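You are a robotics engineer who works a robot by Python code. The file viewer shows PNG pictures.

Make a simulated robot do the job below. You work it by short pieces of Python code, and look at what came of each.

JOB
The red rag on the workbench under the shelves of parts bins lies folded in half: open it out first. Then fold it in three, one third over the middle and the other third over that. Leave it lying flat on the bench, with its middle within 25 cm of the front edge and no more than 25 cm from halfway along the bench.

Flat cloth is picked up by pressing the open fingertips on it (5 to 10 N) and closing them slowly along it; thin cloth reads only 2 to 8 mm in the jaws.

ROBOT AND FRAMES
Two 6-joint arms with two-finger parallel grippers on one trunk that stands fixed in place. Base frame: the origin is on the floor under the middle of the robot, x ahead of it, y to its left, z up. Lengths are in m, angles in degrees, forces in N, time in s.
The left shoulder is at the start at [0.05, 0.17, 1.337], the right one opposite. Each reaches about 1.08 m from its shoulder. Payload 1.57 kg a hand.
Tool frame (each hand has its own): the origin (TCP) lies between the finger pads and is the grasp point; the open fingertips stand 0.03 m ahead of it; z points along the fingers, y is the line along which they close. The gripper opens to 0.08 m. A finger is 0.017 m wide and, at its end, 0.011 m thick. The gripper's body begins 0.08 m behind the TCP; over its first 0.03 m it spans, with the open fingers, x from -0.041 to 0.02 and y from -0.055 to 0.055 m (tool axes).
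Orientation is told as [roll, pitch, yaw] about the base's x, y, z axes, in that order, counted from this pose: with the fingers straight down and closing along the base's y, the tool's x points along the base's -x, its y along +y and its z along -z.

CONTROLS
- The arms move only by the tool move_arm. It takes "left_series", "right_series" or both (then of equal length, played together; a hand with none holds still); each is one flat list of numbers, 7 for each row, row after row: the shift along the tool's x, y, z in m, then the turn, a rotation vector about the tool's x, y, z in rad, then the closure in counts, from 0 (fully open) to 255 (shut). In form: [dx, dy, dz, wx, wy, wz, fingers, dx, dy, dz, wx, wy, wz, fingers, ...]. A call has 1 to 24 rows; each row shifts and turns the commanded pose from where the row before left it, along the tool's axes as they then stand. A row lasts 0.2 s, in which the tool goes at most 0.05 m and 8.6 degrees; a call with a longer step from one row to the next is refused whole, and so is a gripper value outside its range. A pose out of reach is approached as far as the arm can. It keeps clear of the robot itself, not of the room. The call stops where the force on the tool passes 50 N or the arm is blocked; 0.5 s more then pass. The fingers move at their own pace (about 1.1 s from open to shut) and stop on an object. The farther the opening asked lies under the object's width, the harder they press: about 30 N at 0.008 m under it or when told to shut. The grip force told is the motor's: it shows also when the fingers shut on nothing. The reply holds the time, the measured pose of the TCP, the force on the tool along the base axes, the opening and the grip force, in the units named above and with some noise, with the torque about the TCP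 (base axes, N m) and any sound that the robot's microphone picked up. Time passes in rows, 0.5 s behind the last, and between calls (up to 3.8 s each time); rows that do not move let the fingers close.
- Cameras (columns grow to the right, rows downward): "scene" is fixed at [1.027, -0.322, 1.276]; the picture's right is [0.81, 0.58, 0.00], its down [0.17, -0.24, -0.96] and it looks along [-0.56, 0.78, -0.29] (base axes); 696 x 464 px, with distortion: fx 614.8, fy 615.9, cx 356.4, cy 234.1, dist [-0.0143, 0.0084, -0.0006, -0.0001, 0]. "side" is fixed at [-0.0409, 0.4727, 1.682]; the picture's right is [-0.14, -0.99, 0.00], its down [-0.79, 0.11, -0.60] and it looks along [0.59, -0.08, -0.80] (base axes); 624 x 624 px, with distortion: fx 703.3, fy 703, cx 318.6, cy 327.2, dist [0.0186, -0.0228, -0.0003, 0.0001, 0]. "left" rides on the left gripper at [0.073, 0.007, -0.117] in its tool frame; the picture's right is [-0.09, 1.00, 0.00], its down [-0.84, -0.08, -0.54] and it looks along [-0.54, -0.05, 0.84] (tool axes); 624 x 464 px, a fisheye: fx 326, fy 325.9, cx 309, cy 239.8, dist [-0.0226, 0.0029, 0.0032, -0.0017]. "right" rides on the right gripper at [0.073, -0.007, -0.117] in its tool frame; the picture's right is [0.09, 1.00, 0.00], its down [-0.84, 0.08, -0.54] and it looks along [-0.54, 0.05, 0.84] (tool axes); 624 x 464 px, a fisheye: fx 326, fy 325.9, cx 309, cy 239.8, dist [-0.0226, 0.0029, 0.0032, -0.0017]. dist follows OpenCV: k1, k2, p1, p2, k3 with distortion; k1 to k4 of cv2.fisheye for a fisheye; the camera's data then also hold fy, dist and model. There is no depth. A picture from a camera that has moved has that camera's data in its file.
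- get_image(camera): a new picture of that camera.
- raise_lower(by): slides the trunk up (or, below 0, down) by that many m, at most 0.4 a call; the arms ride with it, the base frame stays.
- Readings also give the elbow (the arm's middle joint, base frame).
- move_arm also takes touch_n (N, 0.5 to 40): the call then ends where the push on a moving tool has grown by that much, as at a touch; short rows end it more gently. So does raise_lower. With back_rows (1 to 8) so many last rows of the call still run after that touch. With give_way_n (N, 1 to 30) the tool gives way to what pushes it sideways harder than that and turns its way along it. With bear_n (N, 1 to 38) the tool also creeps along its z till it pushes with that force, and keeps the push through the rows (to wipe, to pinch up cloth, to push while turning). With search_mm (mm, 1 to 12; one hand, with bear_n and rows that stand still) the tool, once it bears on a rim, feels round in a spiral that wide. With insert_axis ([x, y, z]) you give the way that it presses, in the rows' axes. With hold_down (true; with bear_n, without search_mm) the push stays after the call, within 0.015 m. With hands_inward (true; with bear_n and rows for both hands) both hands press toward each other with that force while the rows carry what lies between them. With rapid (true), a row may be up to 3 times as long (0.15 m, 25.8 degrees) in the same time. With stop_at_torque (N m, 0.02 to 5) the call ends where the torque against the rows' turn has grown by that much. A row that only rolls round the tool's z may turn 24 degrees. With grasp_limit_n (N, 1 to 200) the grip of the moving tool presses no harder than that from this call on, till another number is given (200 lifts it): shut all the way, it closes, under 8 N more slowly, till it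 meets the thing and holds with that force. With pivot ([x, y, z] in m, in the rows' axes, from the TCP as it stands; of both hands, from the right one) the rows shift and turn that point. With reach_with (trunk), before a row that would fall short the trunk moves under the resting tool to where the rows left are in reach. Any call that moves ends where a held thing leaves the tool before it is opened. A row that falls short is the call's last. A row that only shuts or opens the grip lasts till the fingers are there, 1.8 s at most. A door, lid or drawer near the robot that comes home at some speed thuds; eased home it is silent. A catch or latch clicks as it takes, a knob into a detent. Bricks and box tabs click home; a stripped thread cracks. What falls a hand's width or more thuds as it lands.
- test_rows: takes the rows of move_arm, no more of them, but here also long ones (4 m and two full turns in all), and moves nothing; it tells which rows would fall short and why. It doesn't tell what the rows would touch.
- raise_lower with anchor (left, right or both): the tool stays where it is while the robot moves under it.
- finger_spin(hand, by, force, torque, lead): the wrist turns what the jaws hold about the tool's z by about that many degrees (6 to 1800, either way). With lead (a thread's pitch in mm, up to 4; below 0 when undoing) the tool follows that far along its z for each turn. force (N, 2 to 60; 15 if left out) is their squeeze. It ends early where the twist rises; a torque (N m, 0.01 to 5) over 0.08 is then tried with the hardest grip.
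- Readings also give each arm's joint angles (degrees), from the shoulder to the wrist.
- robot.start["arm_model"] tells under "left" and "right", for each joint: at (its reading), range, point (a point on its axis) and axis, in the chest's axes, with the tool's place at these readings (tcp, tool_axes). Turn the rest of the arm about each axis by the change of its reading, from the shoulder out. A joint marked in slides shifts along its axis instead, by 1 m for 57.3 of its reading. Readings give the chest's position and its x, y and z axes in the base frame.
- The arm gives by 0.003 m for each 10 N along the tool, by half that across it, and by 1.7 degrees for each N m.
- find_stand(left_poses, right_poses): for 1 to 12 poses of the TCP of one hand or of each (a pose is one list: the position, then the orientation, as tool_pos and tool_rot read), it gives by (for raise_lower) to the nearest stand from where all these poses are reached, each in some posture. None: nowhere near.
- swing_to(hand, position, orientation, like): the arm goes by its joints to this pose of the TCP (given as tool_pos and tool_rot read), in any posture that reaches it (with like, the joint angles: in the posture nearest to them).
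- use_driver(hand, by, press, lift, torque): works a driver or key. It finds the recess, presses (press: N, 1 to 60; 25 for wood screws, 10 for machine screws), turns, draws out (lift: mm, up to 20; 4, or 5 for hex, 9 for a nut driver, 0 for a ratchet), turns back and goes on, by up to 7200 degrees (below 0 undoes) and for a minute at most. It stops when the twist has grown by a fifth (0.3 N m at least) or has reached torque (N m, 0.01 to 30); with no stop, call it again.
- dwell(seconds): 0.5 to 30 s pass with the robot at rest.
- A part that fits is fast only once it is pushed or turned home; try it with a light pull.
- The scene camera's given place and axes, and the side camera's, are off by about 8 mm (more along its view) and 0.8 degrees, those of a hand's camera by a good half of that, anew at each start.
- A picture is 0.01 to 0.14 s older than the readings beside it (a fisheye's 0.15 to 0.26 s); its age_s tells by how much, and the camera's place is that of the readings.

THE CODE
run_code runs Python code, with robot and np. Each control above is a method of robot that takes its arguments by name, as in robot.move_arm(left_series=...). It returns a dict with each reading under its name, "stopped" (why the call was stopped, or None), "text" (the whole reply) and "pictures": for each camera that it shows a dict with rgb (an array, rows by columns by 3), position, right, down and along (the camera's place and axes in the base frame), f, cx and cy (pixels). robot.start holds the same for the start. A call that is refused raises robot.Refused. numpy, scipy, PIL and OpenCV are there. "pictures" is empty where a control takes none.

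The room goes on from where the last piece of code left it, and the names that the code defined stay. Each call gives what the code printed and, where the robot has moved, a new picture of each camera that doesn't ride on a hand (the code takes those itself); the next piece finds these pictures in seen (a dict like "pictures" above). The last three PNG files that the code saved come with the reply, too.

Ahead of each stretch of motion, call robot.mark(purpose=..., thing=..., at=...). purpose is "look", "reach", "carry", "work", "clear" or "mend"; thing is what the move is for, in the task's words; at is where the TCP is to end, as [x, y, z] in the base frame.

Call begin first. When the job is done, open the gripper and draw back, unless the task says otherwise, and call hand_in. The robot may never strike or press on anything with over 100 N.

Request:
begin()

```text
The code runs in /workdir/runs/start0.
time_s: 0.0
left_tool_pos: [0.7939, 0.1704, 1.1156]
left_tool_rot: [0.0, 0.1, 0.0]
left_wrist_force: [0.5, 0.7, 0.1]
left_wrist_torque: [-0.02, 0.02, -0.03]
left_grip_width: 0.0803
left_gripper_force: 0.0
left_joint angles: [0.0, 0.0, 9.0, 10.6, 0.0, -90.0, 0.0]
left_elbow: [0.6914, 0.1716, 1.3358]
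right_tool_pos: [0.7305, 0.0358, 1.1161]
right_tool_rot: [0.0, 0.0, 0.0]
right_wrist_force: [0.6, -0.3, -0.5]
right_wrist_torque: [-0.02, -0.01, 0.01]
right_grip_width: 0.0799
right_gripper_force: 0.0
right_joint angles: [-16.9, 0.0, 8.8, 9.0, 0.0, -90.0, 16.9]
right_elbow: [0.6324, 0.0074, 1.3404]
trunk travel left (down, up): [-0.842, 0.128]
chest position: [0.0013, 0.0005, 1.3368]
chest axes: [[1.0, 0.0004, -0.0008], [-0.0004, 1.0, -0.0003], [0.0008, 0.0003, 1.0]]
at 0 s; pictures: scene, side
```

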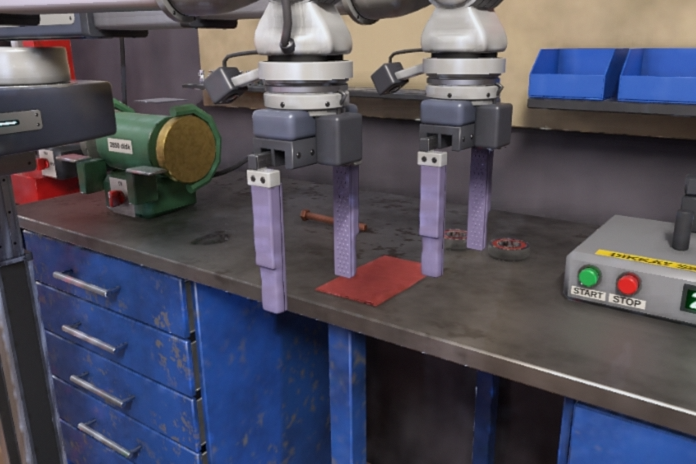

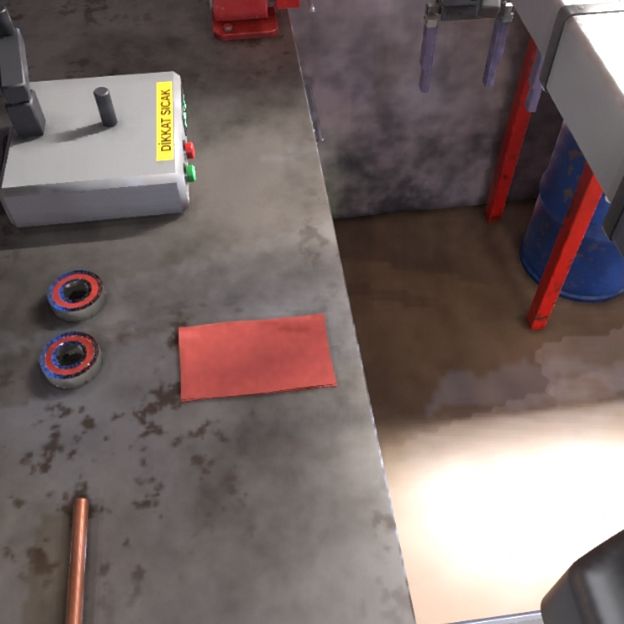

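```python
import cv2, json
from PIL import Image
print(robot.start.keys())
for k,v in robot.start.items():
    if k not in('pictures',): print(k, v)
for c,p in robot.start['pictures'].items():
    print(c,{k:v for k,v in p.items() if k!='rgb'})
P=robot.start['pictures']
def crop(img,box,s,name):
    x0,y0,x1,y1=box
    im=Image.fromarray(img[y0:y1,x0:x1]).resize(((x1-x0)*s,(y1-y0)*s),Image.BICUBIC); im.save(name)
crop(P['side']['rgb'],(160,290,360,420),6,'a.png')
crop(P['scene']['rgb'],(300,235,450,325),8,'b.png')
```

```text
dict_keys(['stopped', 'text', 'time_s', 'left_tool_pos', 'left_tool_rot', 'left_wrist_force', 'left_wrist_torque', 'left_grip_width', 'left_gripper_force', 'left_joint angles', 'left_elbow', 'right_tool_pos', 'right_tool_rot', 'right_wrist_force', 'right_wrist_torque', 'right_grip_width', 'right_gripper_force', 'right_joint angles', 'right_elbow', 'trunk travel left (down, up)', 'chest position', 'chest axes', 'pictures', 'arm_model'])
stopped None
text time_s: 0.0
left_tool_pos: [0.7939, 0.1704, 1.1156]
left_tool_rot: [0.0, 0.1, 0.0]
left_wrist_force: [0.5, 0.7, 0.1]
left_wrist_torque: [-0.02, 0.02, -0.03]
left_grip_width: 0.0803
left_gripper_force: 0.0
left_joint angles: [0.0, 0.0, 9.0, 10.6, 0.0, -90.0, 0.0]
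left_elbow: [0.6914, 0.1716, 1.3358]
right_tool_pos: [0.7305, 0.0358, 1.1161]
right_tool_rot: [0.0, 0.0, 0.0]
right_wrist_force: [0.6, -0.3, -0.5]
right_wrist_torque: [-0.02, -0.01, 0.01]
right_grip_width: 0.0799
right_gripper_force: 0.0
right_joint angles: [-16.9, 0.0, 8.8, 9.0, 0.0, -90.0, 16.9]
right_elbow: [0.6324, 0.0074, 1.3404]
trunk travel left (down, up): [-0.842, 0.128]
chest position: [0.0013, 0.0005, 1.3368]
chest axes: [[1.0, 0.0004, -0.0008], [-0.0004, 1.0, -0.0003], [0.0008, 0.0003, 1.0]]
time_s 0.0
left_tool_pos [0.7939, 0.1704, 1.1156]
left_tool_rot [0.0, 0.1, 0.0]
left_wrist_force [0.5, 0.7, 0.1]
left_wrist_torque [-0.02, 0.02, -0.03]
left_grip_width 0.0803
left_gripper_force 0.0
left_joint angles [0.0, 0.0, 9.0, 10.6, 0.0, -90.0, 0.0]
left_elbow [0.6914, 0.1716, 1.3358]
right_tool_pos [0.7305, 0.0358, 1.1161]
right_tool_rot [0.0, 0.0, 0.0]
right_wrist_force [0.6, -0.3, -0.5]
right_wrist_torque [-0.02, -0.01, 0.01]
right_grip_width 0.0799
right_gripper_force 0.0
right_joint angles [-16.9, 0.0, 8.8, 9.0, 0.0, -90.0, 16.9]
right_elbow [0.6324, 0.0074, 1.3404]
trunk travel left (down, up) [-0.842, 0.128]
chest position [0.0013, 0.0005, 1.3368]
chest axes [[1.0, 0.0004, -0.0008], [-0.0004, 1.0, -0.0003], [0.0008, 0.0003, 1.0]]
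arm_model {'left': {'at': [0.0, 0.0, 9.0, 10.63, 0.0, -90.01, 0.0], 'range': [[-107.0, 107.0], [0.0, 0.0], [0.0, 14.0], [0.0, 14.0], [-164.0, 164.0], [-115.0, 115.0], [-172.0, 172.0]], 'point': [[0.049, 0.1696, -0.1092], [0.0489, 0.1696, 0.0008], [0.486, 0.1696, 0.0011], [0.6915, 0.1696, 0.0013], [0.6915, 0.1696, 0.0013], [0.7915, 0.1696, 0.0014], [0.7915, 0.1696, -0.0636]], 'axis': [[-0.0008, -0.0003, 1.0], [0.0, 0.0, 0.0], [1.0, 0.0, 0.0009], [1.0, 0.0, 0.0009], [-1.0, 0.0, -0.0009], [0.0, -1.0, -0.0003], [-0.0008, -0.0003, 1.0]], 'slides': [False, False, True, True, False, False, False], 'tcp': [0.7916, 0.1697, -0.2186], 'tool_axes': [[-1.0, 0.0, -0.0008], [0.0, 1.0, 0.0003], [0.0008, 0.0003, -1.0]]}, 'right': {'at': [-16.88, 0.0, 8.77, 8.99, -0.01, -89.96, 16.86], 'range': [[-107.0, 107.0], [0.0, 0.0], [0.0, 14.0], [0.0, 14.0], [-164.0, 164.0], [-115.0, 115.0], [-172.0, 172.0]], 'point': [[0.049, -0.1704, -0.1093], [0.0489, -0.1704, 0.0007], [0.4633, -0.0446, 0.0011], [0.6326, 0.0067, 0.0012], [0.6326, 0.0067, 0.0012], [0.7283, 0.0358, 0.0013], [0.7284, 0.0358, -0.0637]], 'axis': [[0.0008, 0.0003, -1.0], [0.0, 0.0, 0.0], [0.9569, 0.2903, 0.0009], [0.9569, 0.2903, 0.0009], [0.9569, 0.2903, 0.0009], [0.2903, -0.9569, 0.0001], [0.0015, 0.0004, -1.0]], 'slides': [False, False, True, True, False, False, False], 'tcp': [0.7286, 0.0358, -0.2187], 'tool_axes': [[-1.0, -0.0004, -0.0015], [-0.0004, 1.0, 0.0004], [0.0015, 0.0004, -1.0]]}}
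scene {'position': array([ 1.027, -0.322,  1.276]), 'right': array([0.8132, 0.5819, 0.    ]), 'down': array([ 0.171 , -0.239 , -0.9559]), 'along': array([-0.5563,  0.7773, -0.2938]), 'f': 614.8, 'cx': 356.4, 'cy': 234.1, 'fy': 615.9, 'dist': array([-0.0143,  0.0084, -0.0006, -0.0001,  0.    ]), 'model': 'radial', 'age_s': 0.105}
right {'position': array([0.6578, 0.028 , 1.2326]), 'right': array([-9.210e-02,  9.958e-01, -4.000e-04]), 'down': array([0.837 , 0.0776, 0.5417]), 'along': array([ 0.5394,  0.0495, -0.8406]), 'f': 326.0, 'cx': 309.0, 'cy': 239.8, 'fy': 325.9, 'dist': array([-0.0226,  0.0029,  0.0032, -0.0017]), 'model': 'fisheye', 'age_s': 0.195}
left {'position': array([0.7188, 0.1777, 1.2317]), 'right': array([9.120e-02, 9.958e-01, 1.000e-04]), 'down': array([ 0.8377, -0.0767,  0.5406]), 'along': array([ 0.5383, -0.0492, -0.8413]), 'f': 326.0, 'cx': 309.0, 'cy': 239.8, 'fy': 325.9, 'dist': array([-0.0226,  0.0029,  0.0032, -0.0017]), 'model': 'fisheye', 'age_s': 0.244}
side {'position': array([-0.0409,  0.4727,  1.682 ]), 'right': array([-0.1402, -0.9901,  0.    ]), 'down': array([-0.7915,  0.1121, -0.6008]), 'along': array([ 0.5949, -0.0842, -0.7994]), 'f': 703.3, 'cx': 318.6, 'cy': 327.2, 'fy': 703.0, 'dist': array([ 0.0186, -0.0228, -0.0003,  0.0001,  0.    ]), 'model': 'radial', 'age_s': 0.13}
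at 0 s; pictures: a.png, b.png
```

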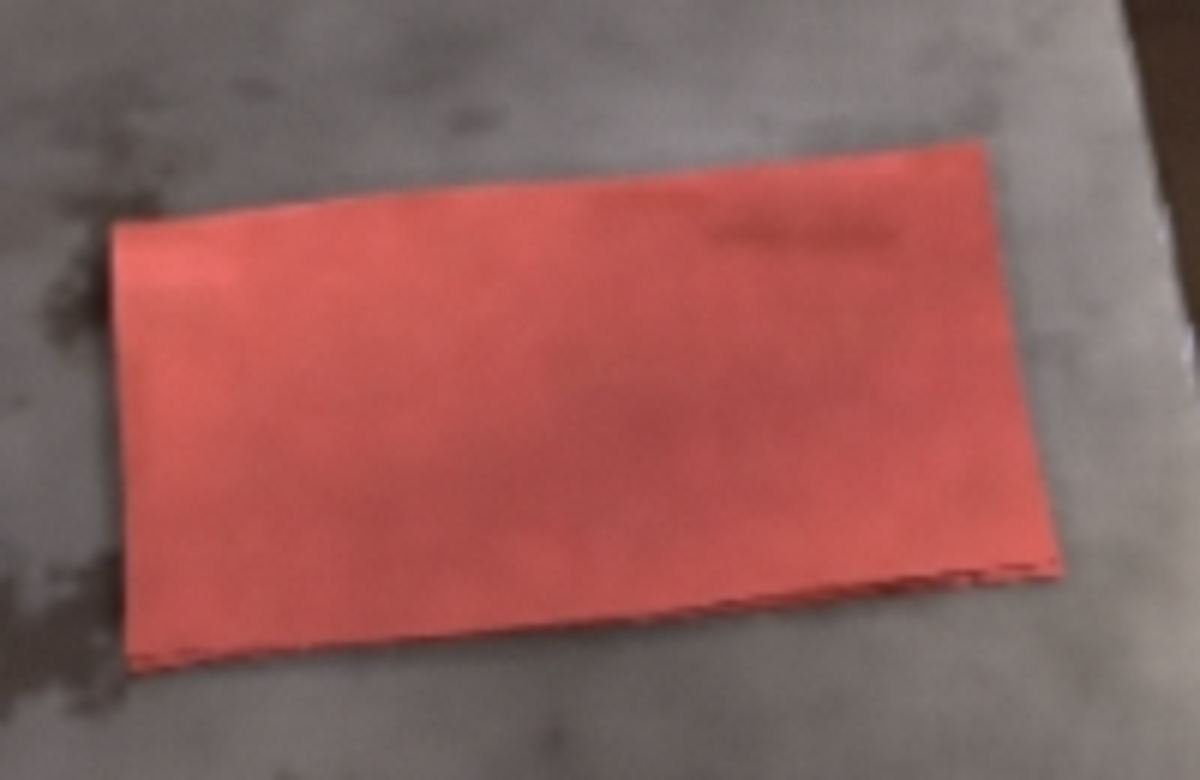

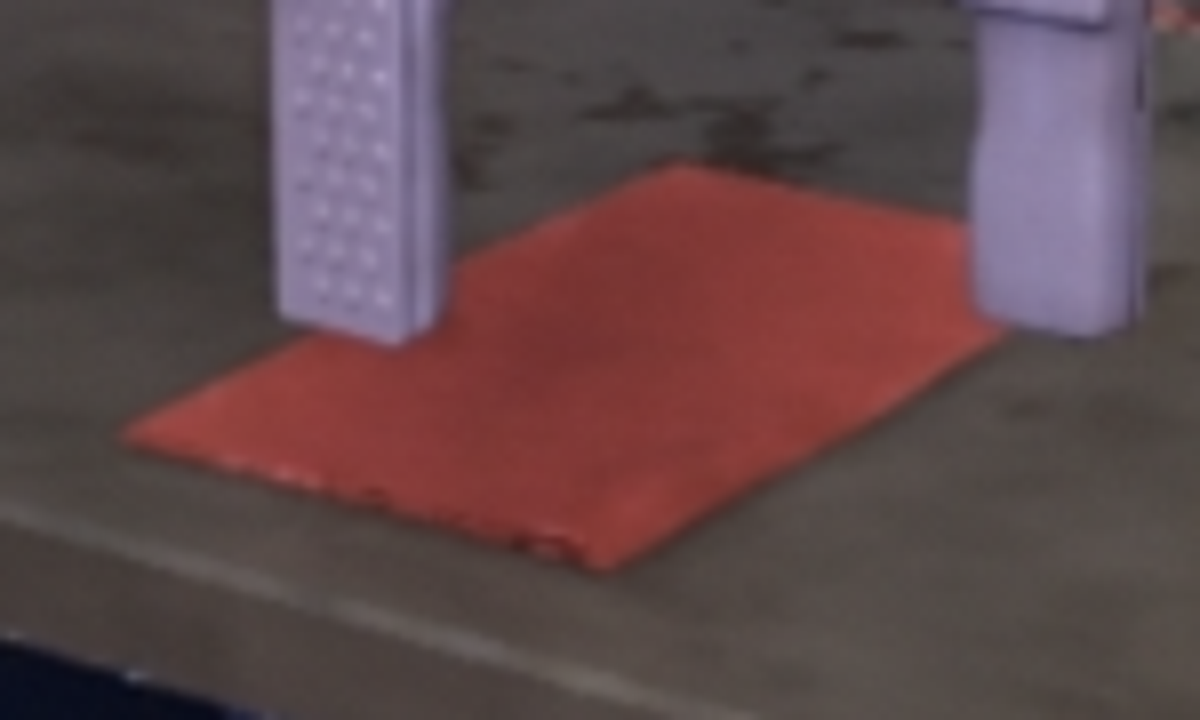

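```python
def K(p): return np.array([[p['f'],0,p['cx']],[0,p.get('fy',p['f']),p['cy']],[0,0,1.]])
def Rm(p):
    R=np.array([p['right'],p['down'],p['along']],float); U,S,Vt=np.linalg.svd(R); return U@Vt
def ray(p,uv):
    uv=np.array(uv,float).reshape(-1,1,2)
    if p['model']=='fisheye': n=cv2.fisheye.undistortPoints(uv,K(p),np.array(p['dist'],float))
    else: n=cv2.undistortPoints(uv,K(p),np.array(p['dist'],float))
    n=n.reshape(-1,2); d=np.c_[n,np.ones(len(n))]@Rm(p)
    return d/np.linalg.norm(d,axis=1,keepdims=True)
def onz(p,uv,z):
    d=ray(p,uv); o=np.array(p['position']); t=(z-o[2])/d[:,2]; return o+d*t[:,None]
def proj(p,X):
    X=np.array(X,float).reshape(-1,3); c=(X-np.array(p['position']))@Rm(p).T
    if p['model']=='fisheye': uv,_=cv2.fisheye.projectPoints(c.reshape(-1,1,3),np.zeros(3),np.zeros(3),K(p),np.array(p['dist'],float))
    else: uv,_=cv2.projectPoints(c.reshape(-1,1,3),np.zeros(3),np.zeros(3),K(p),np.array(p['dist'],float))
    return uv.reshape(-1,2)
def tri(obs):
    A=np.zeros((3,3));b=np.zeros(3)
    for p,uv in obs:
        d=ray(p,uv)[0];M=np.eye(3)-np.outer(d,d);A+=M;b+=M@np.array(p['position'])
    X=np.linalg.solve(A,b)
    return X,[np.round(proj(p,X)[0]-uv,1) for p,uv in obs]
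def c2(box,s,pt): return np.array([box[0]+(pt[0]+.5)/s-.5,box[1]+(pt[1]+.5)/s-.5])
sb=(160,290);cb=(300,235)
np.set_printoptions(precision=4,suppress=True,linewidth=160)
for a,b in [((1064,576),(118,436)),((986,139),(603,573)),((128,675),(678,163))]:
    print(tri([(P['side'],c2(sb,6,a)),(P['scene'],c2(cb,8,b))]))
print('bearings',tri([(P['side'],(76,290)),(P['scene'],(509,245))]))
for c in ['left','right']:
    Image.fromarray(P[c]['rgb']).resize((1248,928),Image.BICUBIC).save(c+'.png')
Image.fromarray(P['scene']['rgb']).resize((1392,928),Image.BICUBIC).save('s.png')
```

```text
(array([0.441 , 0.3807, 0.9037]), [array([-0.2, -0.2]), array([-0.2,  0.1])])
(array([0.56  , 0.3794, 0.9056]), [array([0.5, 0.5]), array([ 0.6, -0.3])])
(array([0.4433, 0.582 , 0.9053]), [array([-0.1, -0.1]), array([-0.1,  0. ])])
bearings (array([0.6309, 0.7181, 0.9258]), [array([1.1, 1.5]), array([ 1.1, -0.9])])
at 0 s; pictures: left.png, right.png, s.png
```

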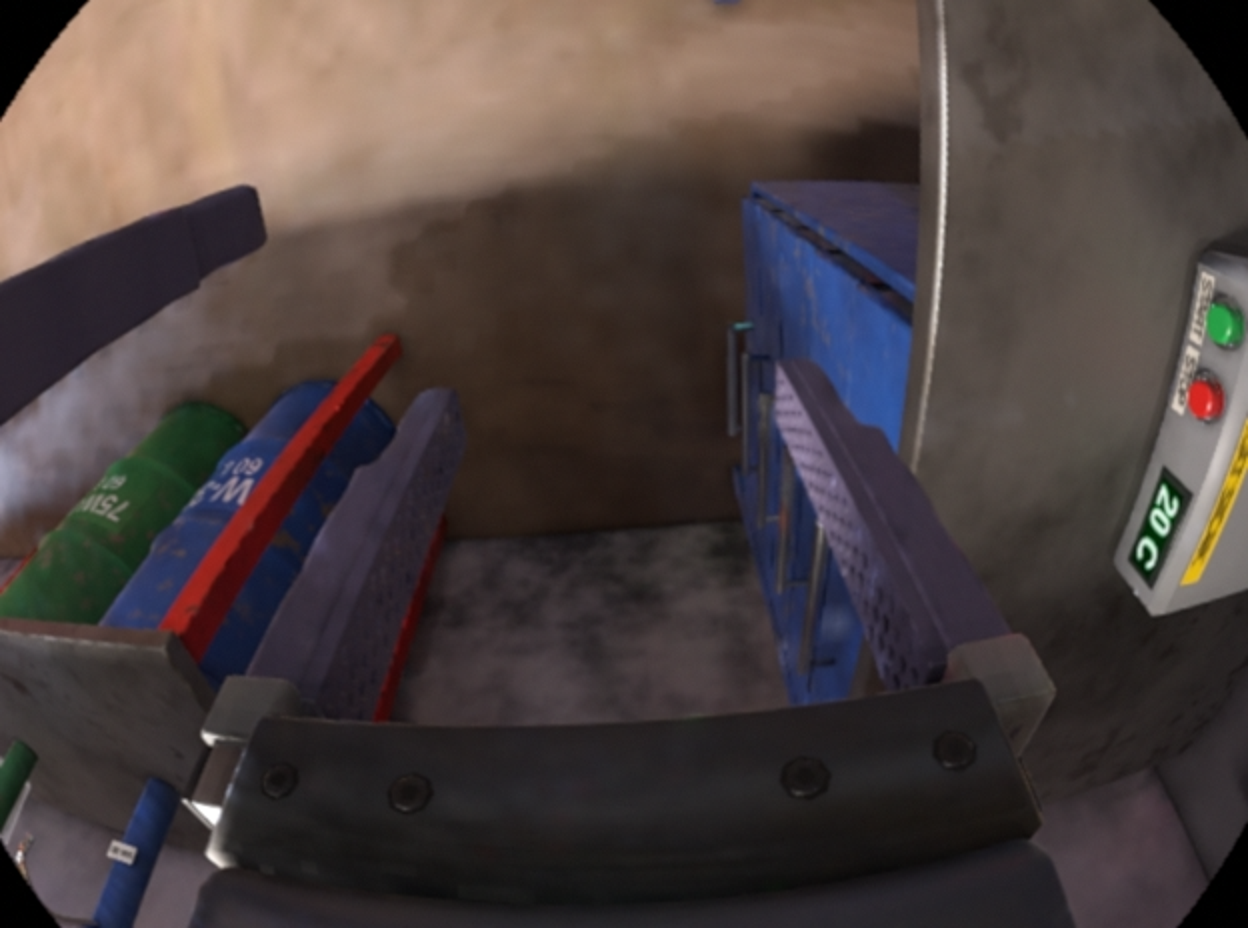

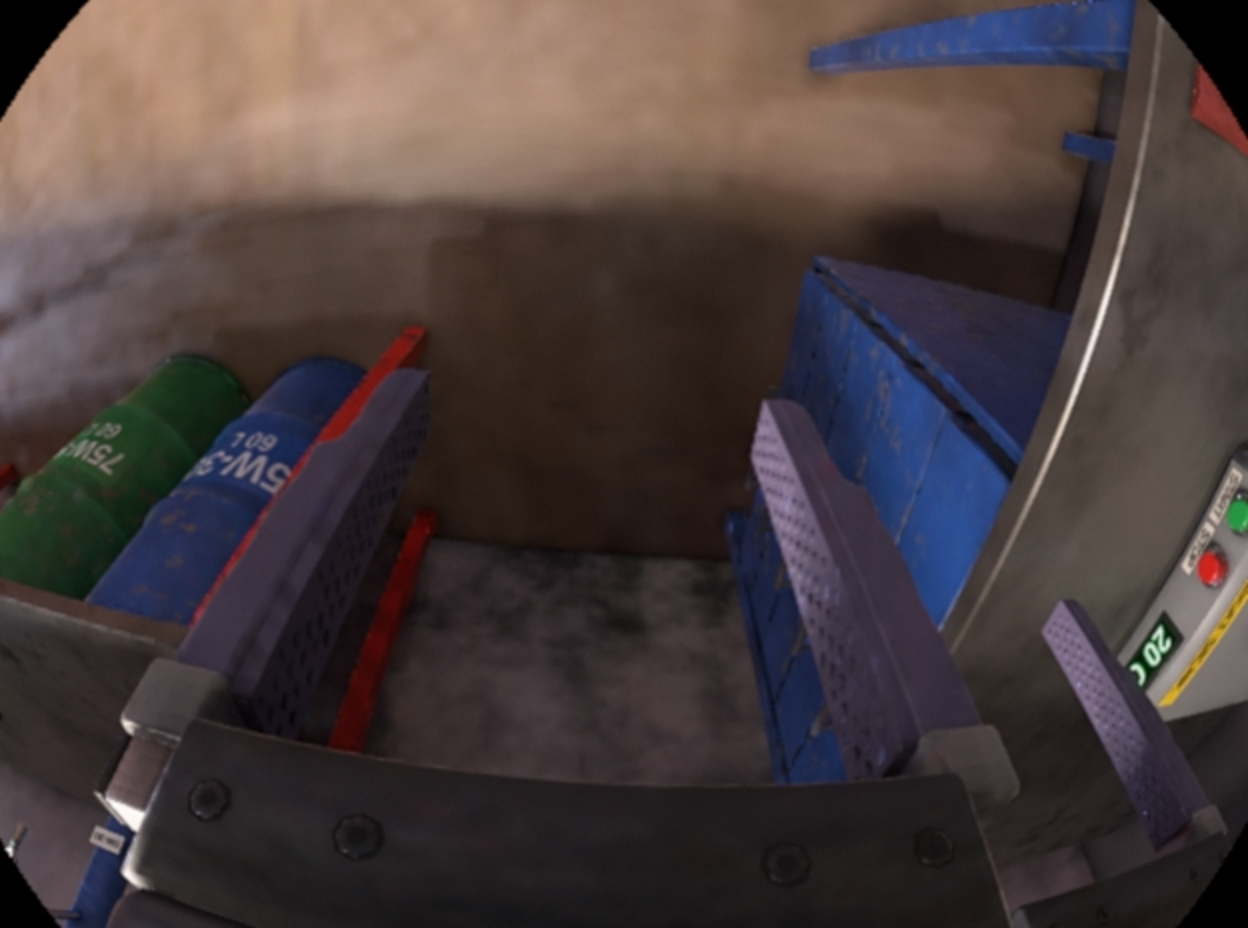

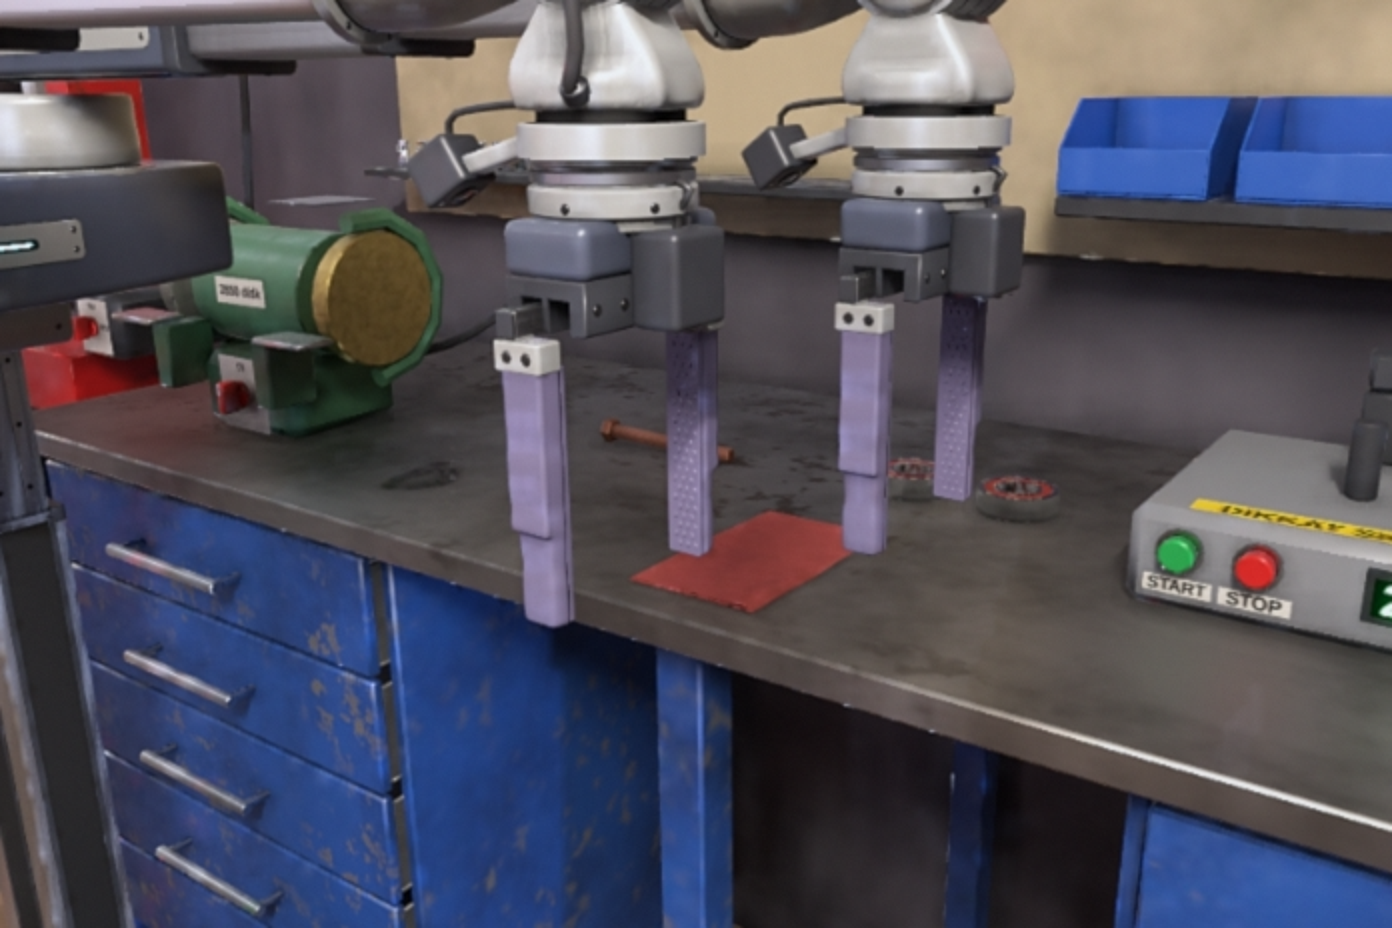

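```python
z=0.902
print('rag side',onz(P['side'],[c2(sb,6,a) for a in [(1064,576),(986,139),(112,226),(128,675)]],0.904))
print('edge side',onz(P['side'],[(412,620),(372,410),(333,218),(292,20)],z))
print('edge scene',onz(P['scene'],[(18,216),(300,290),(500,355),(690,410)],z))
print('back scene',onz(P['scene'],[(290,178),(550,217)],z))
print('heater',onz(P['side'],[(185,212),(12,226)],z), onz(P['scene'],[(565,297)],z))
print('far end left cam',onz(P['left'],[(1160/2,772/2),(1045/2,802/2)],z))
print('vise',onz(P['side'],[(215,38),(277,35)],z))
print('bolt',onz(P['side'],[(82,498),(75,620)],z+.006))
print('bearings',onz(P['side'],[(76,290),(70,355)],0.925))
def T(**k):
    try:
        r=robot.test_rows(**k); print(r['text'])
    except Exception as e: print('ERR',e)
T(left_series=[0,0,0.15,0,0,0,0])
T(left_series=[0,0,0.15,0,0,0,0],right_series=[0,0,0.15,0,0,0,0])
T(left_series=[0,0,0.03,0,0,0,0])
T(left_series=[0.34,0.31,0.0,0,0,0,0])
T(left_series=[0.34,0.31,0.0,0,0,-1.57,0])
print(robot.find_stand(left_poses=[[0.45,0.48,0.93,0,0,90]])['text'])
print(robot.find_stand(left_poses=[[0.45,0.55,0.93,0,0,0]],right_poses=[[0.45,0.41,0.93,0,0,0]])['text'])
```

```text
rag side [[0.4405 0.3805 0.904 ]
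 [0.5622 0.3798 0.904 ]
 [0.5652 0.5829 0.904 ]
 [0.444  0.5821 0.904 ]]
edge side [[0.1431 0.3472 0.902 ]
 [0.3993 0.3417 0.902 ]
 [0.7488 0.3381 0.902 ]
 [1.33   0.3339 0.902 ]]
edge scene [[-0.3947  0.3293  0.902 ]
 [ 0.4223  0.368   0.902 ]
 [ 0.769   0.3506  0.902 ]
 [ 0.985   0.3532  0.902 ]]
back scene [[-0.1663  1.0097  0.902 ]
 [ 0.6009  1.0316  0.902 ]]
heater [[0.7947 0.5676 0.902 ]
 [0.8006 0.8337 0.902 ]] [[0.7765 0.5857 0.902 ]]
far end left cam [[1.57   0.9804 0.902 ]
 [1.5183 0.7044 0.902 ]]
vise [[1.2851 0.4942 0.902 ]
 [1.2787 0.3703 0.902 ]]
bolt [[0.3277 0.6982 0.908 ]
 [0.1913 0.6972 0.908 ]]
bearings [[0.6345 0.72   0.925 ]
 [0.5229 0.7206 0.925 ]]
left hand would fall short: row 1 (row 1: the arm can't take that pose from this posture; short by 0.149 m and 0.0 degrees; the last pose is in reach with the trunk moved by -0.15 m; with reach_with the robot looks for a place from which the rows are in reach)
left hand would fall short: row 1 (row 1: the arm can't take that pose from this posture; short by 0.149 m and 0.0 degrees; the last pose is in reach with the trunk moved by -0.15 m; with reach_with the robot looks for a place from which the rows are in reach)
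right hand would fall short: row 1 (row 1: the arm can't take that pose from this posture; short by 0.149 m and 0.0 degrees; the last pose is in reach with the trunk moved by -0.15 m; with reach_with the robot looks for a place from which the rows are in reach)
left hand would fall short: row 1 (row 1: the arm can't take that pose from this posture; short by 0.03 m and 0.0 degrees; no clear posture reaches the last pose from here; with reach_with the robot looks for a place from which the rows are in reach)
every row is in reach
every row is in reach
by: None
by: None
at 0 s; pictures: scene, side
```

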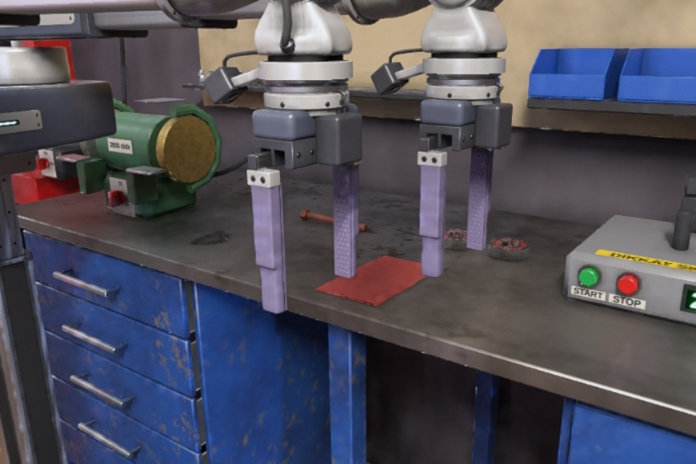

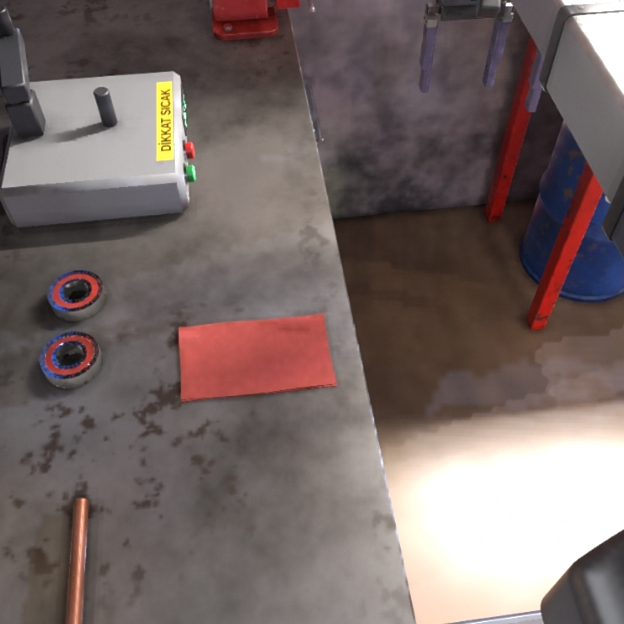

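```python
for dz in [0.002,0.005,0.01,0.02,-0.01,-0.03]:
    print(dz);T(left_series=[0,0,dz,0,0,0,0])
T(left_series=[0,0,0.01,0,0,0,0],right_series=[0,0,0.01,0,0,0,0])
T(left_series=[0,0,0.005,0,0,0,0]*8)
for zz in [0.9156,0.9656,0.93,0.94]:
    print(zz,robot.find_stand(left_poses=[[0.45,0.48,zz,0,0,90]])['text'])
print(robot.find_stand(left_poses=[[0.45,0.55,0.9156,0,0,0]],right_poses=[[0.45,0.41,0.9156,0,0,0]])['text'])
import inspect
print([m for m in dir(robot) if not m.startswith('_')])
```

```text
0.002
every row is in reach
0.005
left hand would fall short: row 1 (row 1: the arm can't take that pose from this posture; short by 0.005 m and 0.0 degrees; no clear posture reaches the last pose from here; with reach_with the robot looks for a place from which the rows are in reach)
0.01
left hand would fall short: row 1 (row 1: the arm can't take that pose from this posture; short by 0.01 m and 0.0 degrees; no clear posture reaches the last pose from here; with reach_with the robot looks for a place from which the rows are in reach)
0.02
left hand would fall short: row 1 (row 1: the arm can't take that pose from this posture; short by 0.02 m and 0.0 degrees; no clear posture reaches the last pose from here; with reach_with the robot looks for a place from which the rows are in reach)
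-0.01
left hand would fall short: row 1 (row 1: the arm can't take that pose from this posture; short by 0.01 m and 0.0 degrees; no clear posture reaches the last pose from here; with reach_with the robot looks for a place from which the rows are in reach)
-0.03
left hand would fall short: row 1 (row 1: the arm can't take that pose from this posture; short by 0.03 m and 0.0 degrees; no clear posture reaches the last pose from here; it does with the tool turned by [-30.0, 0.0, 0.0] degrees about the base axes; with reach_with the robot looks for a place from which the rows are in reach)
left hand would fall short: row 1 (row 1: the arm can't take that pose from this posture; short by 0.01 m and 0.0 degrees; no clear posture reaches the last pose from here; with reach_with the robot looks for a place from which the rows are in reach)
right hand would fall short: row 1 (row 1: the arm can't take that pose from this posture; short by 0.01 m and 0.0 degrees; no clear posture reaches the last pose from here; with reach_with the robot looks for a place from which the rows are in reach)
left hand would fall short: row 1, 2, 3, 4, 5, 6, 7, 8 (row 1: the arm can't take that pose from this posture; short by 0.005 m and 0.0 degrees; no clear posture reaches the last pose from here; with reach_with the robot looks for a place from which the rows are in reach)
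0.9156 by: -0.2
0.9656 by: None
0.93 by: None
0.94 by: None
by: None
['Refused', 'start']
at 0 s; pictures: scene, side
```

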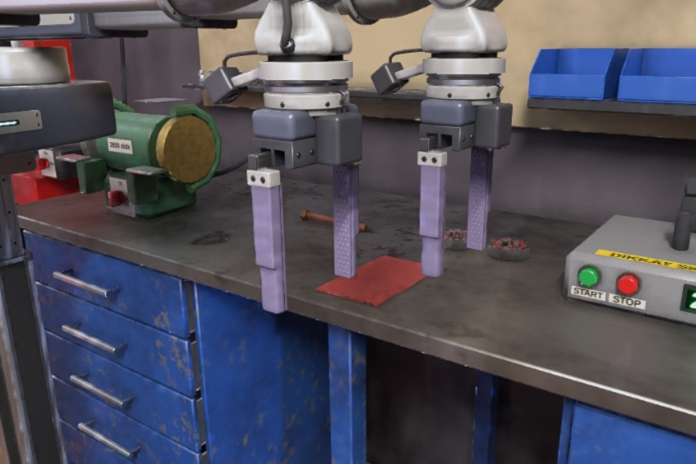

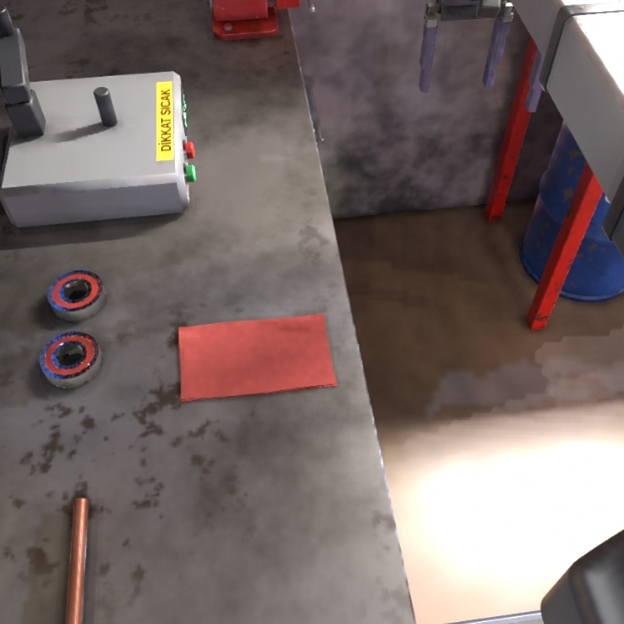

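```python
from scipy.spatial.transform import Rotation as Rot
print('leg foot',onz(P['left'],[(194,170)],0),onz(P['right'],[(207,166)],0),onz(P['side'],[(538,325)],0))
for zz in (0.8,0.9): print('other bench corner',onz(P['left'],[(86,320),(0,316)],zz),onz(P['right'],[(0,297),(90,320)],zz))
R0=np.diag([-1.,1,-1])
def Rof(rpy): return Rot.from_euler('xyz',rpy,degrees=True).as_matrix()@R0
def rpyof(R): return Rot.from_matrix(R@R0.T).as_euler('xyz',degrees=True)
def rows_from(p0,Rr,poses):
    out=[];p=np.array(p0,float);R=Rr.copy()
    for q,Q,g in poses:
        q=np.array(q,float)
        out+=list(R.T@(q-p))+list(Rot.from_matrix(R.T@Q).as_rotvec())+[float(g)]
        p=q;R=Q
    return [float(v) for v in out]
def ease(n):
    t=np.arange(1,n+1)/n; return 0.5*t+0.5*(3*t**2-2*t**3)
def cnt(w): return float(np.clip(255*(1-w/0.08),0,255))
S=robot.start
p0=np.array(S['left_tool_pos']);Rs=Rof(S['left_tool_rot'])
goal=np.array([0.463,0.481,p0[2]])
poses=[(p0+(goal-p0)*s,Rof([0,0,90*s]),cnt(0.08+(0.036-0.08)*s)) for s in ease(14)]
rows=rows_from(p0,Rs,poses)
print(np.array(rows).reshape(-1,7))
T(left_series=rows)
```

```text
leg foot [[ 1.1183 -0.3407  0.    ]] [[ 1.1274 -0.351   0.    ]] [[ 1.1268 -0.356   0.    ]]
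other bench corner [[ 1.1769 -0.4098  0.8   ]
 [ 1.1965 -0.8736  0.8   ]] [[ 1.2217 -0.8424  0.8   ]
 [ 1.2146 -0.4535  0.8   ]]
other bench corner [[ 1.0708 -0.2737  0.9   ]
 [ 1.0858 -0.6301  0.9   ]] [[ 1.0913 -0.6412  0.9   ]
 [ 1.0859 -0.3422  0.9   ]]
[[  0.0142   0.0134   0.       0.0001  -0.0017  -0.0675   6.0312]
 [  0.0174   0.0186   0.       0.       0.      -0.0882  13.9023]
 [  0.0187   0.024    0.       0.       0.      -0.1053  23.3069]
 [  0.0182   0.0292   0.       0.       0.      -0.1191  33.938 ]
 [  0.0158   0.0339   0.       0.       0.      -0.1294  45.4892]
 [  0.0119   0.0375   0.       0.       0.      -0.1362  57.6538]
 [  0.0069   0.0398   0.       0.       0.      -0.1397  70.125 ]
 [  0.0013   0.0403   0.       0.       0.      -0.1397  82.5962]
 [ -0.0042   0.0391   0.       0.       0.      -0.1362  94.7608]
 [ -0.009    0.0363   0.       0.       0.      -0.1294 106.312 ]
 [ -0.0126   0.032    0.       0.       0.      -0.1191 116.9431]
 [ -0.0144   0.0268   0.       0.       0.      -0.1053 126.3477]
 [ -0.0143   0.021    0.       0.       0.      -0.0882 134.2188]
 [ -0.0124   0.0151   0.       0.       0.      -0.0675 140.25  ]]
every row is in reach
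at 0 s; pictures: scene, side
```

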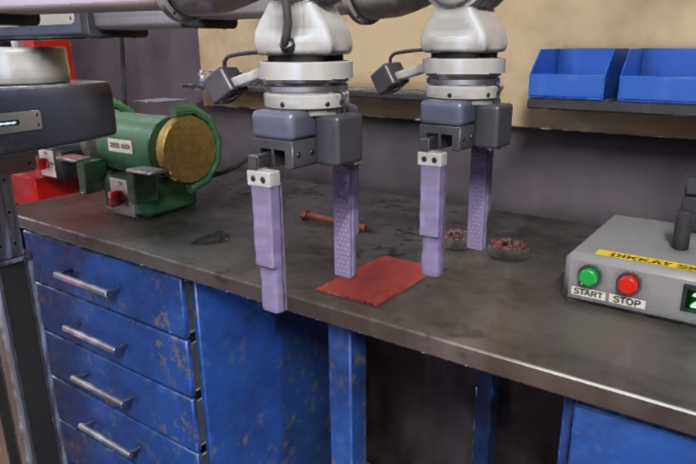

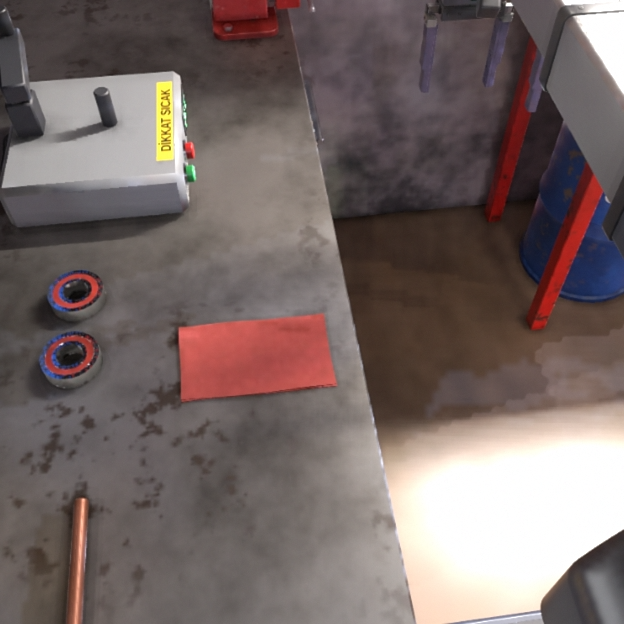

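```python
def grab(c,n=1):
    ims=[];
    for i in range(n):
        r=robot.get_image(camera=c); p=r['pictures'][c]; ims.append(p['rgb'].astype(float))
    p=dict(p); p['rgb']=np.mean(ims,0).round().astype(np.uint8); return p
def cropg(img,box,s,name,gain=1.0,gam=1.0):
    x0,y0,x1,y1=box
    a=np.clip((img[y0:y1,x0:x1]/255.*gain),0,1)**gam
    a=cv2.resize(a,None,fx=s,fy=s,interpolation=cv2.INTER_LANCZOS4)
    Image.fromarray((np.clip(a,0,1)*255).astype(np.uint8)).save(name)
sd=grab('side',5);sc=grab('scene',5)
cropg(sd['rgb'],(250,365,345,405),13,'a.png',1.2)
cropg(sc['rgb'],(310,270,420,315),12,'b.png',1.5)
```

```text
at 0 s; pictures: a.png, b.png
```

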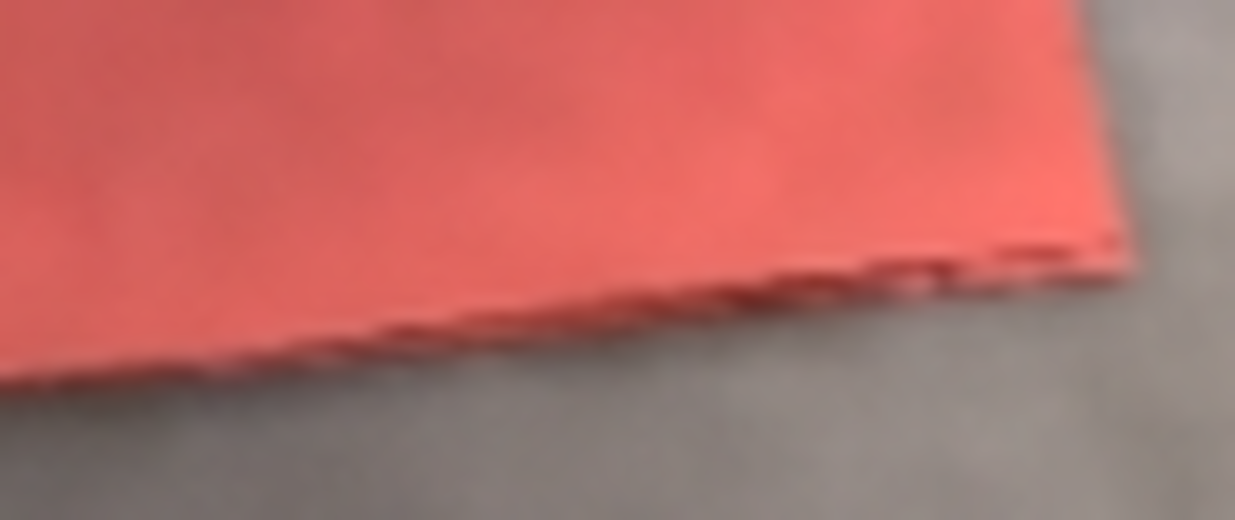

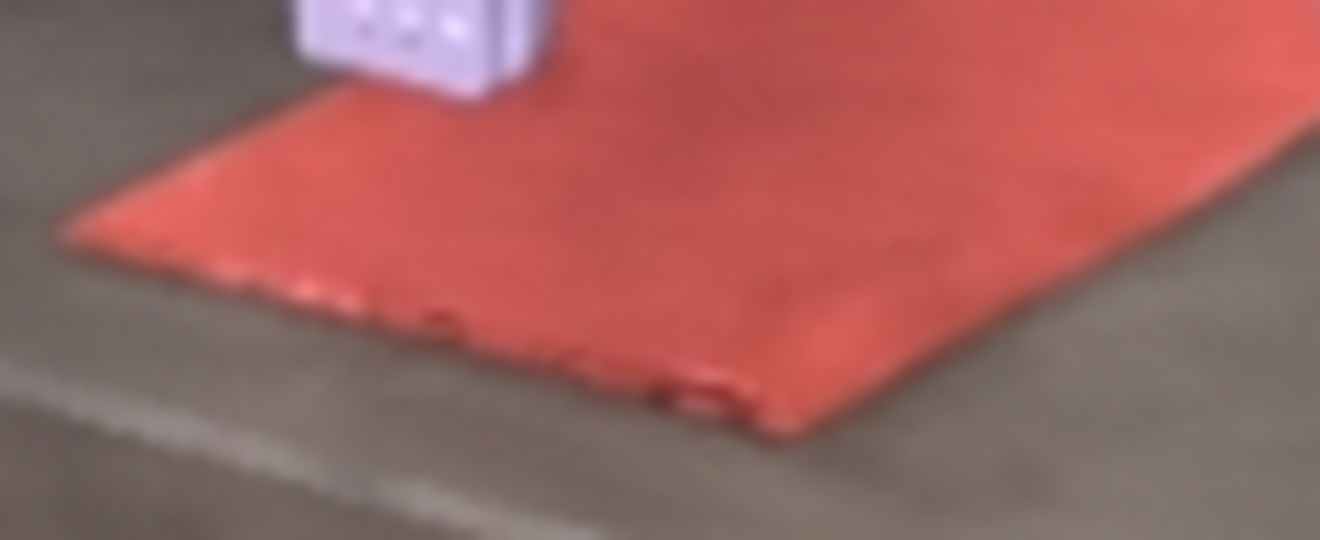

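```python
last=dict(S)
def show(r):
    global last
    last=r
    print('t',r['time_s'],'stop',r['stopped'],'pos',r['left_tool_pos'],'rot',r['left_tool_rot'],'F',r['left_wrist_force'],'Tq',r['left_wrist_torque'],'w',r['left_grip_width'],'gf',r['left_gripper_force'])
    extra=[l for l in r['text'].split('\n') if not l.startswith(('left_','right_','time_s','chest','trunk travel'))]
    if extra: print('   ',extra)
    return r
robot.mark(purpose='reach',thing='free edge of the red rag',at=[0.463,0.481,0.932])
r=show(robot.move_arm(left_series=rows))
r=show(robot.raise_lower(by=-0.145))
print(r['text'])
L1=grab('left',3)
cropg(L1['rgb'],(0,0,624,464),2,'a.png',1.2)
```

```text
t 2.6 stop None pos [0.6061, 0.3462, 1.1153] rot [0.1, 0.2, 50.7] F [0.8, 0.6, 0.4] Tq [0.01, -0.01, 0.0] w 0.0539 gf 0.2
    ["left hand out of reach, approached as far as the arm can: row 8 (row 8: the arm can't take that pose from this posture; short by 0.01 m and 2.0 degrees)", "left joints allow a turn about the tool's z of: [200.0, -130.0]"]
t 4.9 stop None pos [0.6048, 0.3453, 0.9699] rot [0.1, 0.1, 50.7] F [-0.2, 0.0, -0.8] Tq [-0.03, -0.03, -0.01] w 0.0539 gf 0.1
time_s: 4.9
left_tool_pos: [0.6048, 0.3453, 0.9699]
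left_tool_rot: [0.1, 0.1, 50.7]
left_wrist_force: [-0.2, 0.0, -0.8]
left_wrist_torque: [-0.03, -0.03, -0.01]
left_grip_width: 0.0539
left_gripper_force: 0.1
left_joint angles: [17.5, 0.0, 4.4, 6.0, 0.0, -90.1, 33.2]
left_elbow: [0.5089, 0.3145, 1.1903]
right_tool_pos: [0.7303, 0.0369, 0.9702]
right_tool_rot: [0.0, 0.0, 0.0]
right_wrist_force: [0.2, 0.8, 0.0]
right_wrist_torque: [0.02, -0.03, -0.01]
right_grip_width: 0.0799
right_gripper_force: 0.0
right_joint angles: [-16.9, 0.0, 8.8, 9.0, 0.0, -90.0, 16.9]
right_elbow: [0.633, 0.0077, 1.193]
trunk travel left (down, up): [-0.697, 0.273]
chest position: [0.0012, 0.0012, 1.1923]
chest axes: [[1.0, 0.0, -0.0006], [0.0, 1.0, -0.0005], [0.0006, 0.0005, 1.0]]
at 5 s; pictures: scene, side, a.png
```

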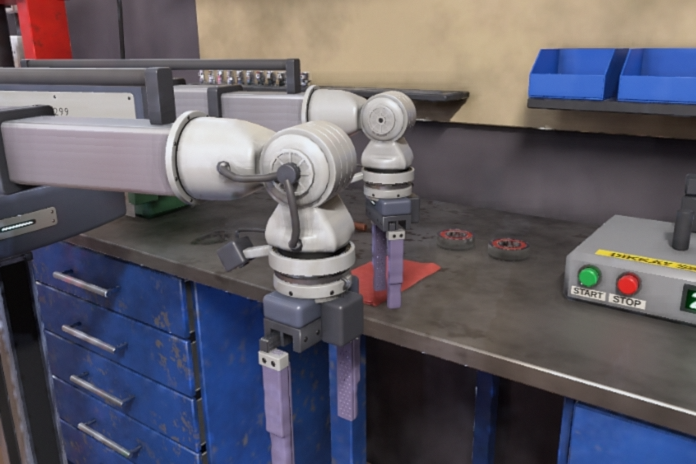

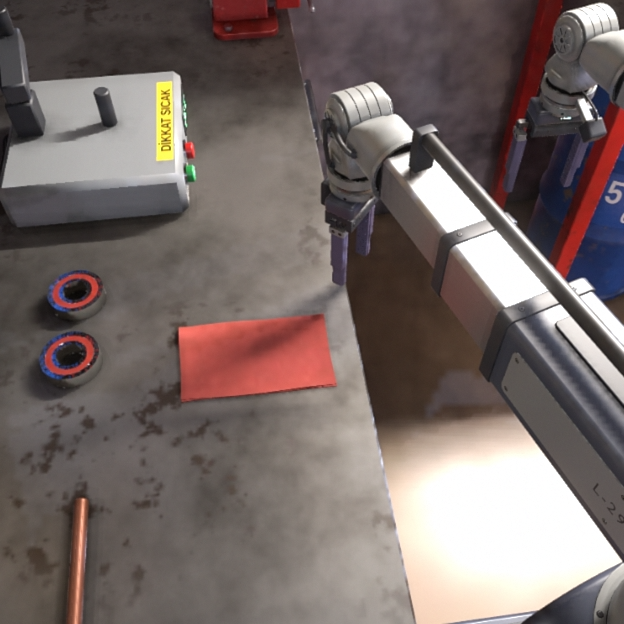

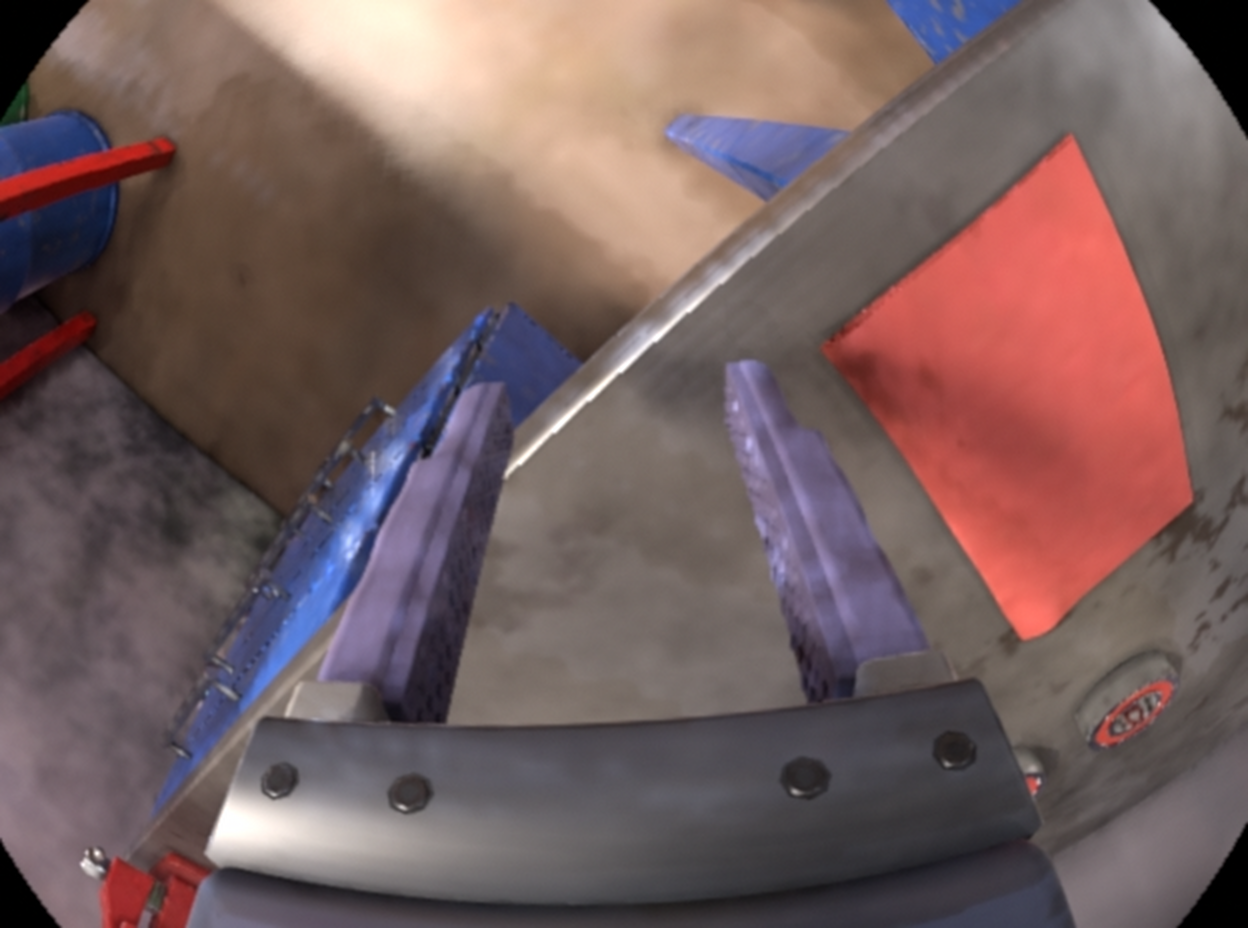

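```python
def cur(r=None):
    r=r or last
    return np.array(r['left_tool_pos']),Rof(r['left_tool_rot'])
p0,Rs=cur()
goal=np.array([0.463,0.481,p0[2]])
for n in (8,12):
    poses=[(p0+(goal-p0)*s,Rof([0,0,50.7+39.3*s]),cnt(0.054+(0.036-0.054)*s)) for s in ease(n)]
    rows=rows_from(p0,Rs,poses)
    T(left_series=rows)
print(onz(L1,np.array([(1072,134),(822,348),(1026,640),(1193,500)])/2-.25,0.904))
for a,b in [((1064,576),(1072,134)),((986,139),(822,348)),((112,226),(1026,640)),((128,675),(1193,500))]:
    print(tri([(P['side'],c2(sb,6,a)),(L1,np.array(b)/2-.25)]))
cropg(L1['rgb'],(400,55,560,200),8,'a.png',1.2)
```

```text
every row is in reach
every row is in reach
[[0.4382 0.3871 0.904 ]
 [0.5549 0.3886 0.904 ]
 [0.5562 0.5892 0.904 ]
 [0.4414 0.5858 0.904 ]]
(array([0.4396, 0.383 , 0.9076]), [array([-1.7, -0.7]), array([-0.9, -3.6])])
(array([0.5541, 0.3818, 0.9155]), [array([-0.6, -0.4]), array([-0.1, -1.7])])
(array([0.5575, 0.581 , 0.9108]), [array([0.7, 1.3]), array([-0.5,  2. ])])
(array([0.4427, 0.5819, 0.9063]), [array([-0.1, -0.1]), array([ 0. , -0.2])])
at 5 s; pictures: scene, side, a.png
```

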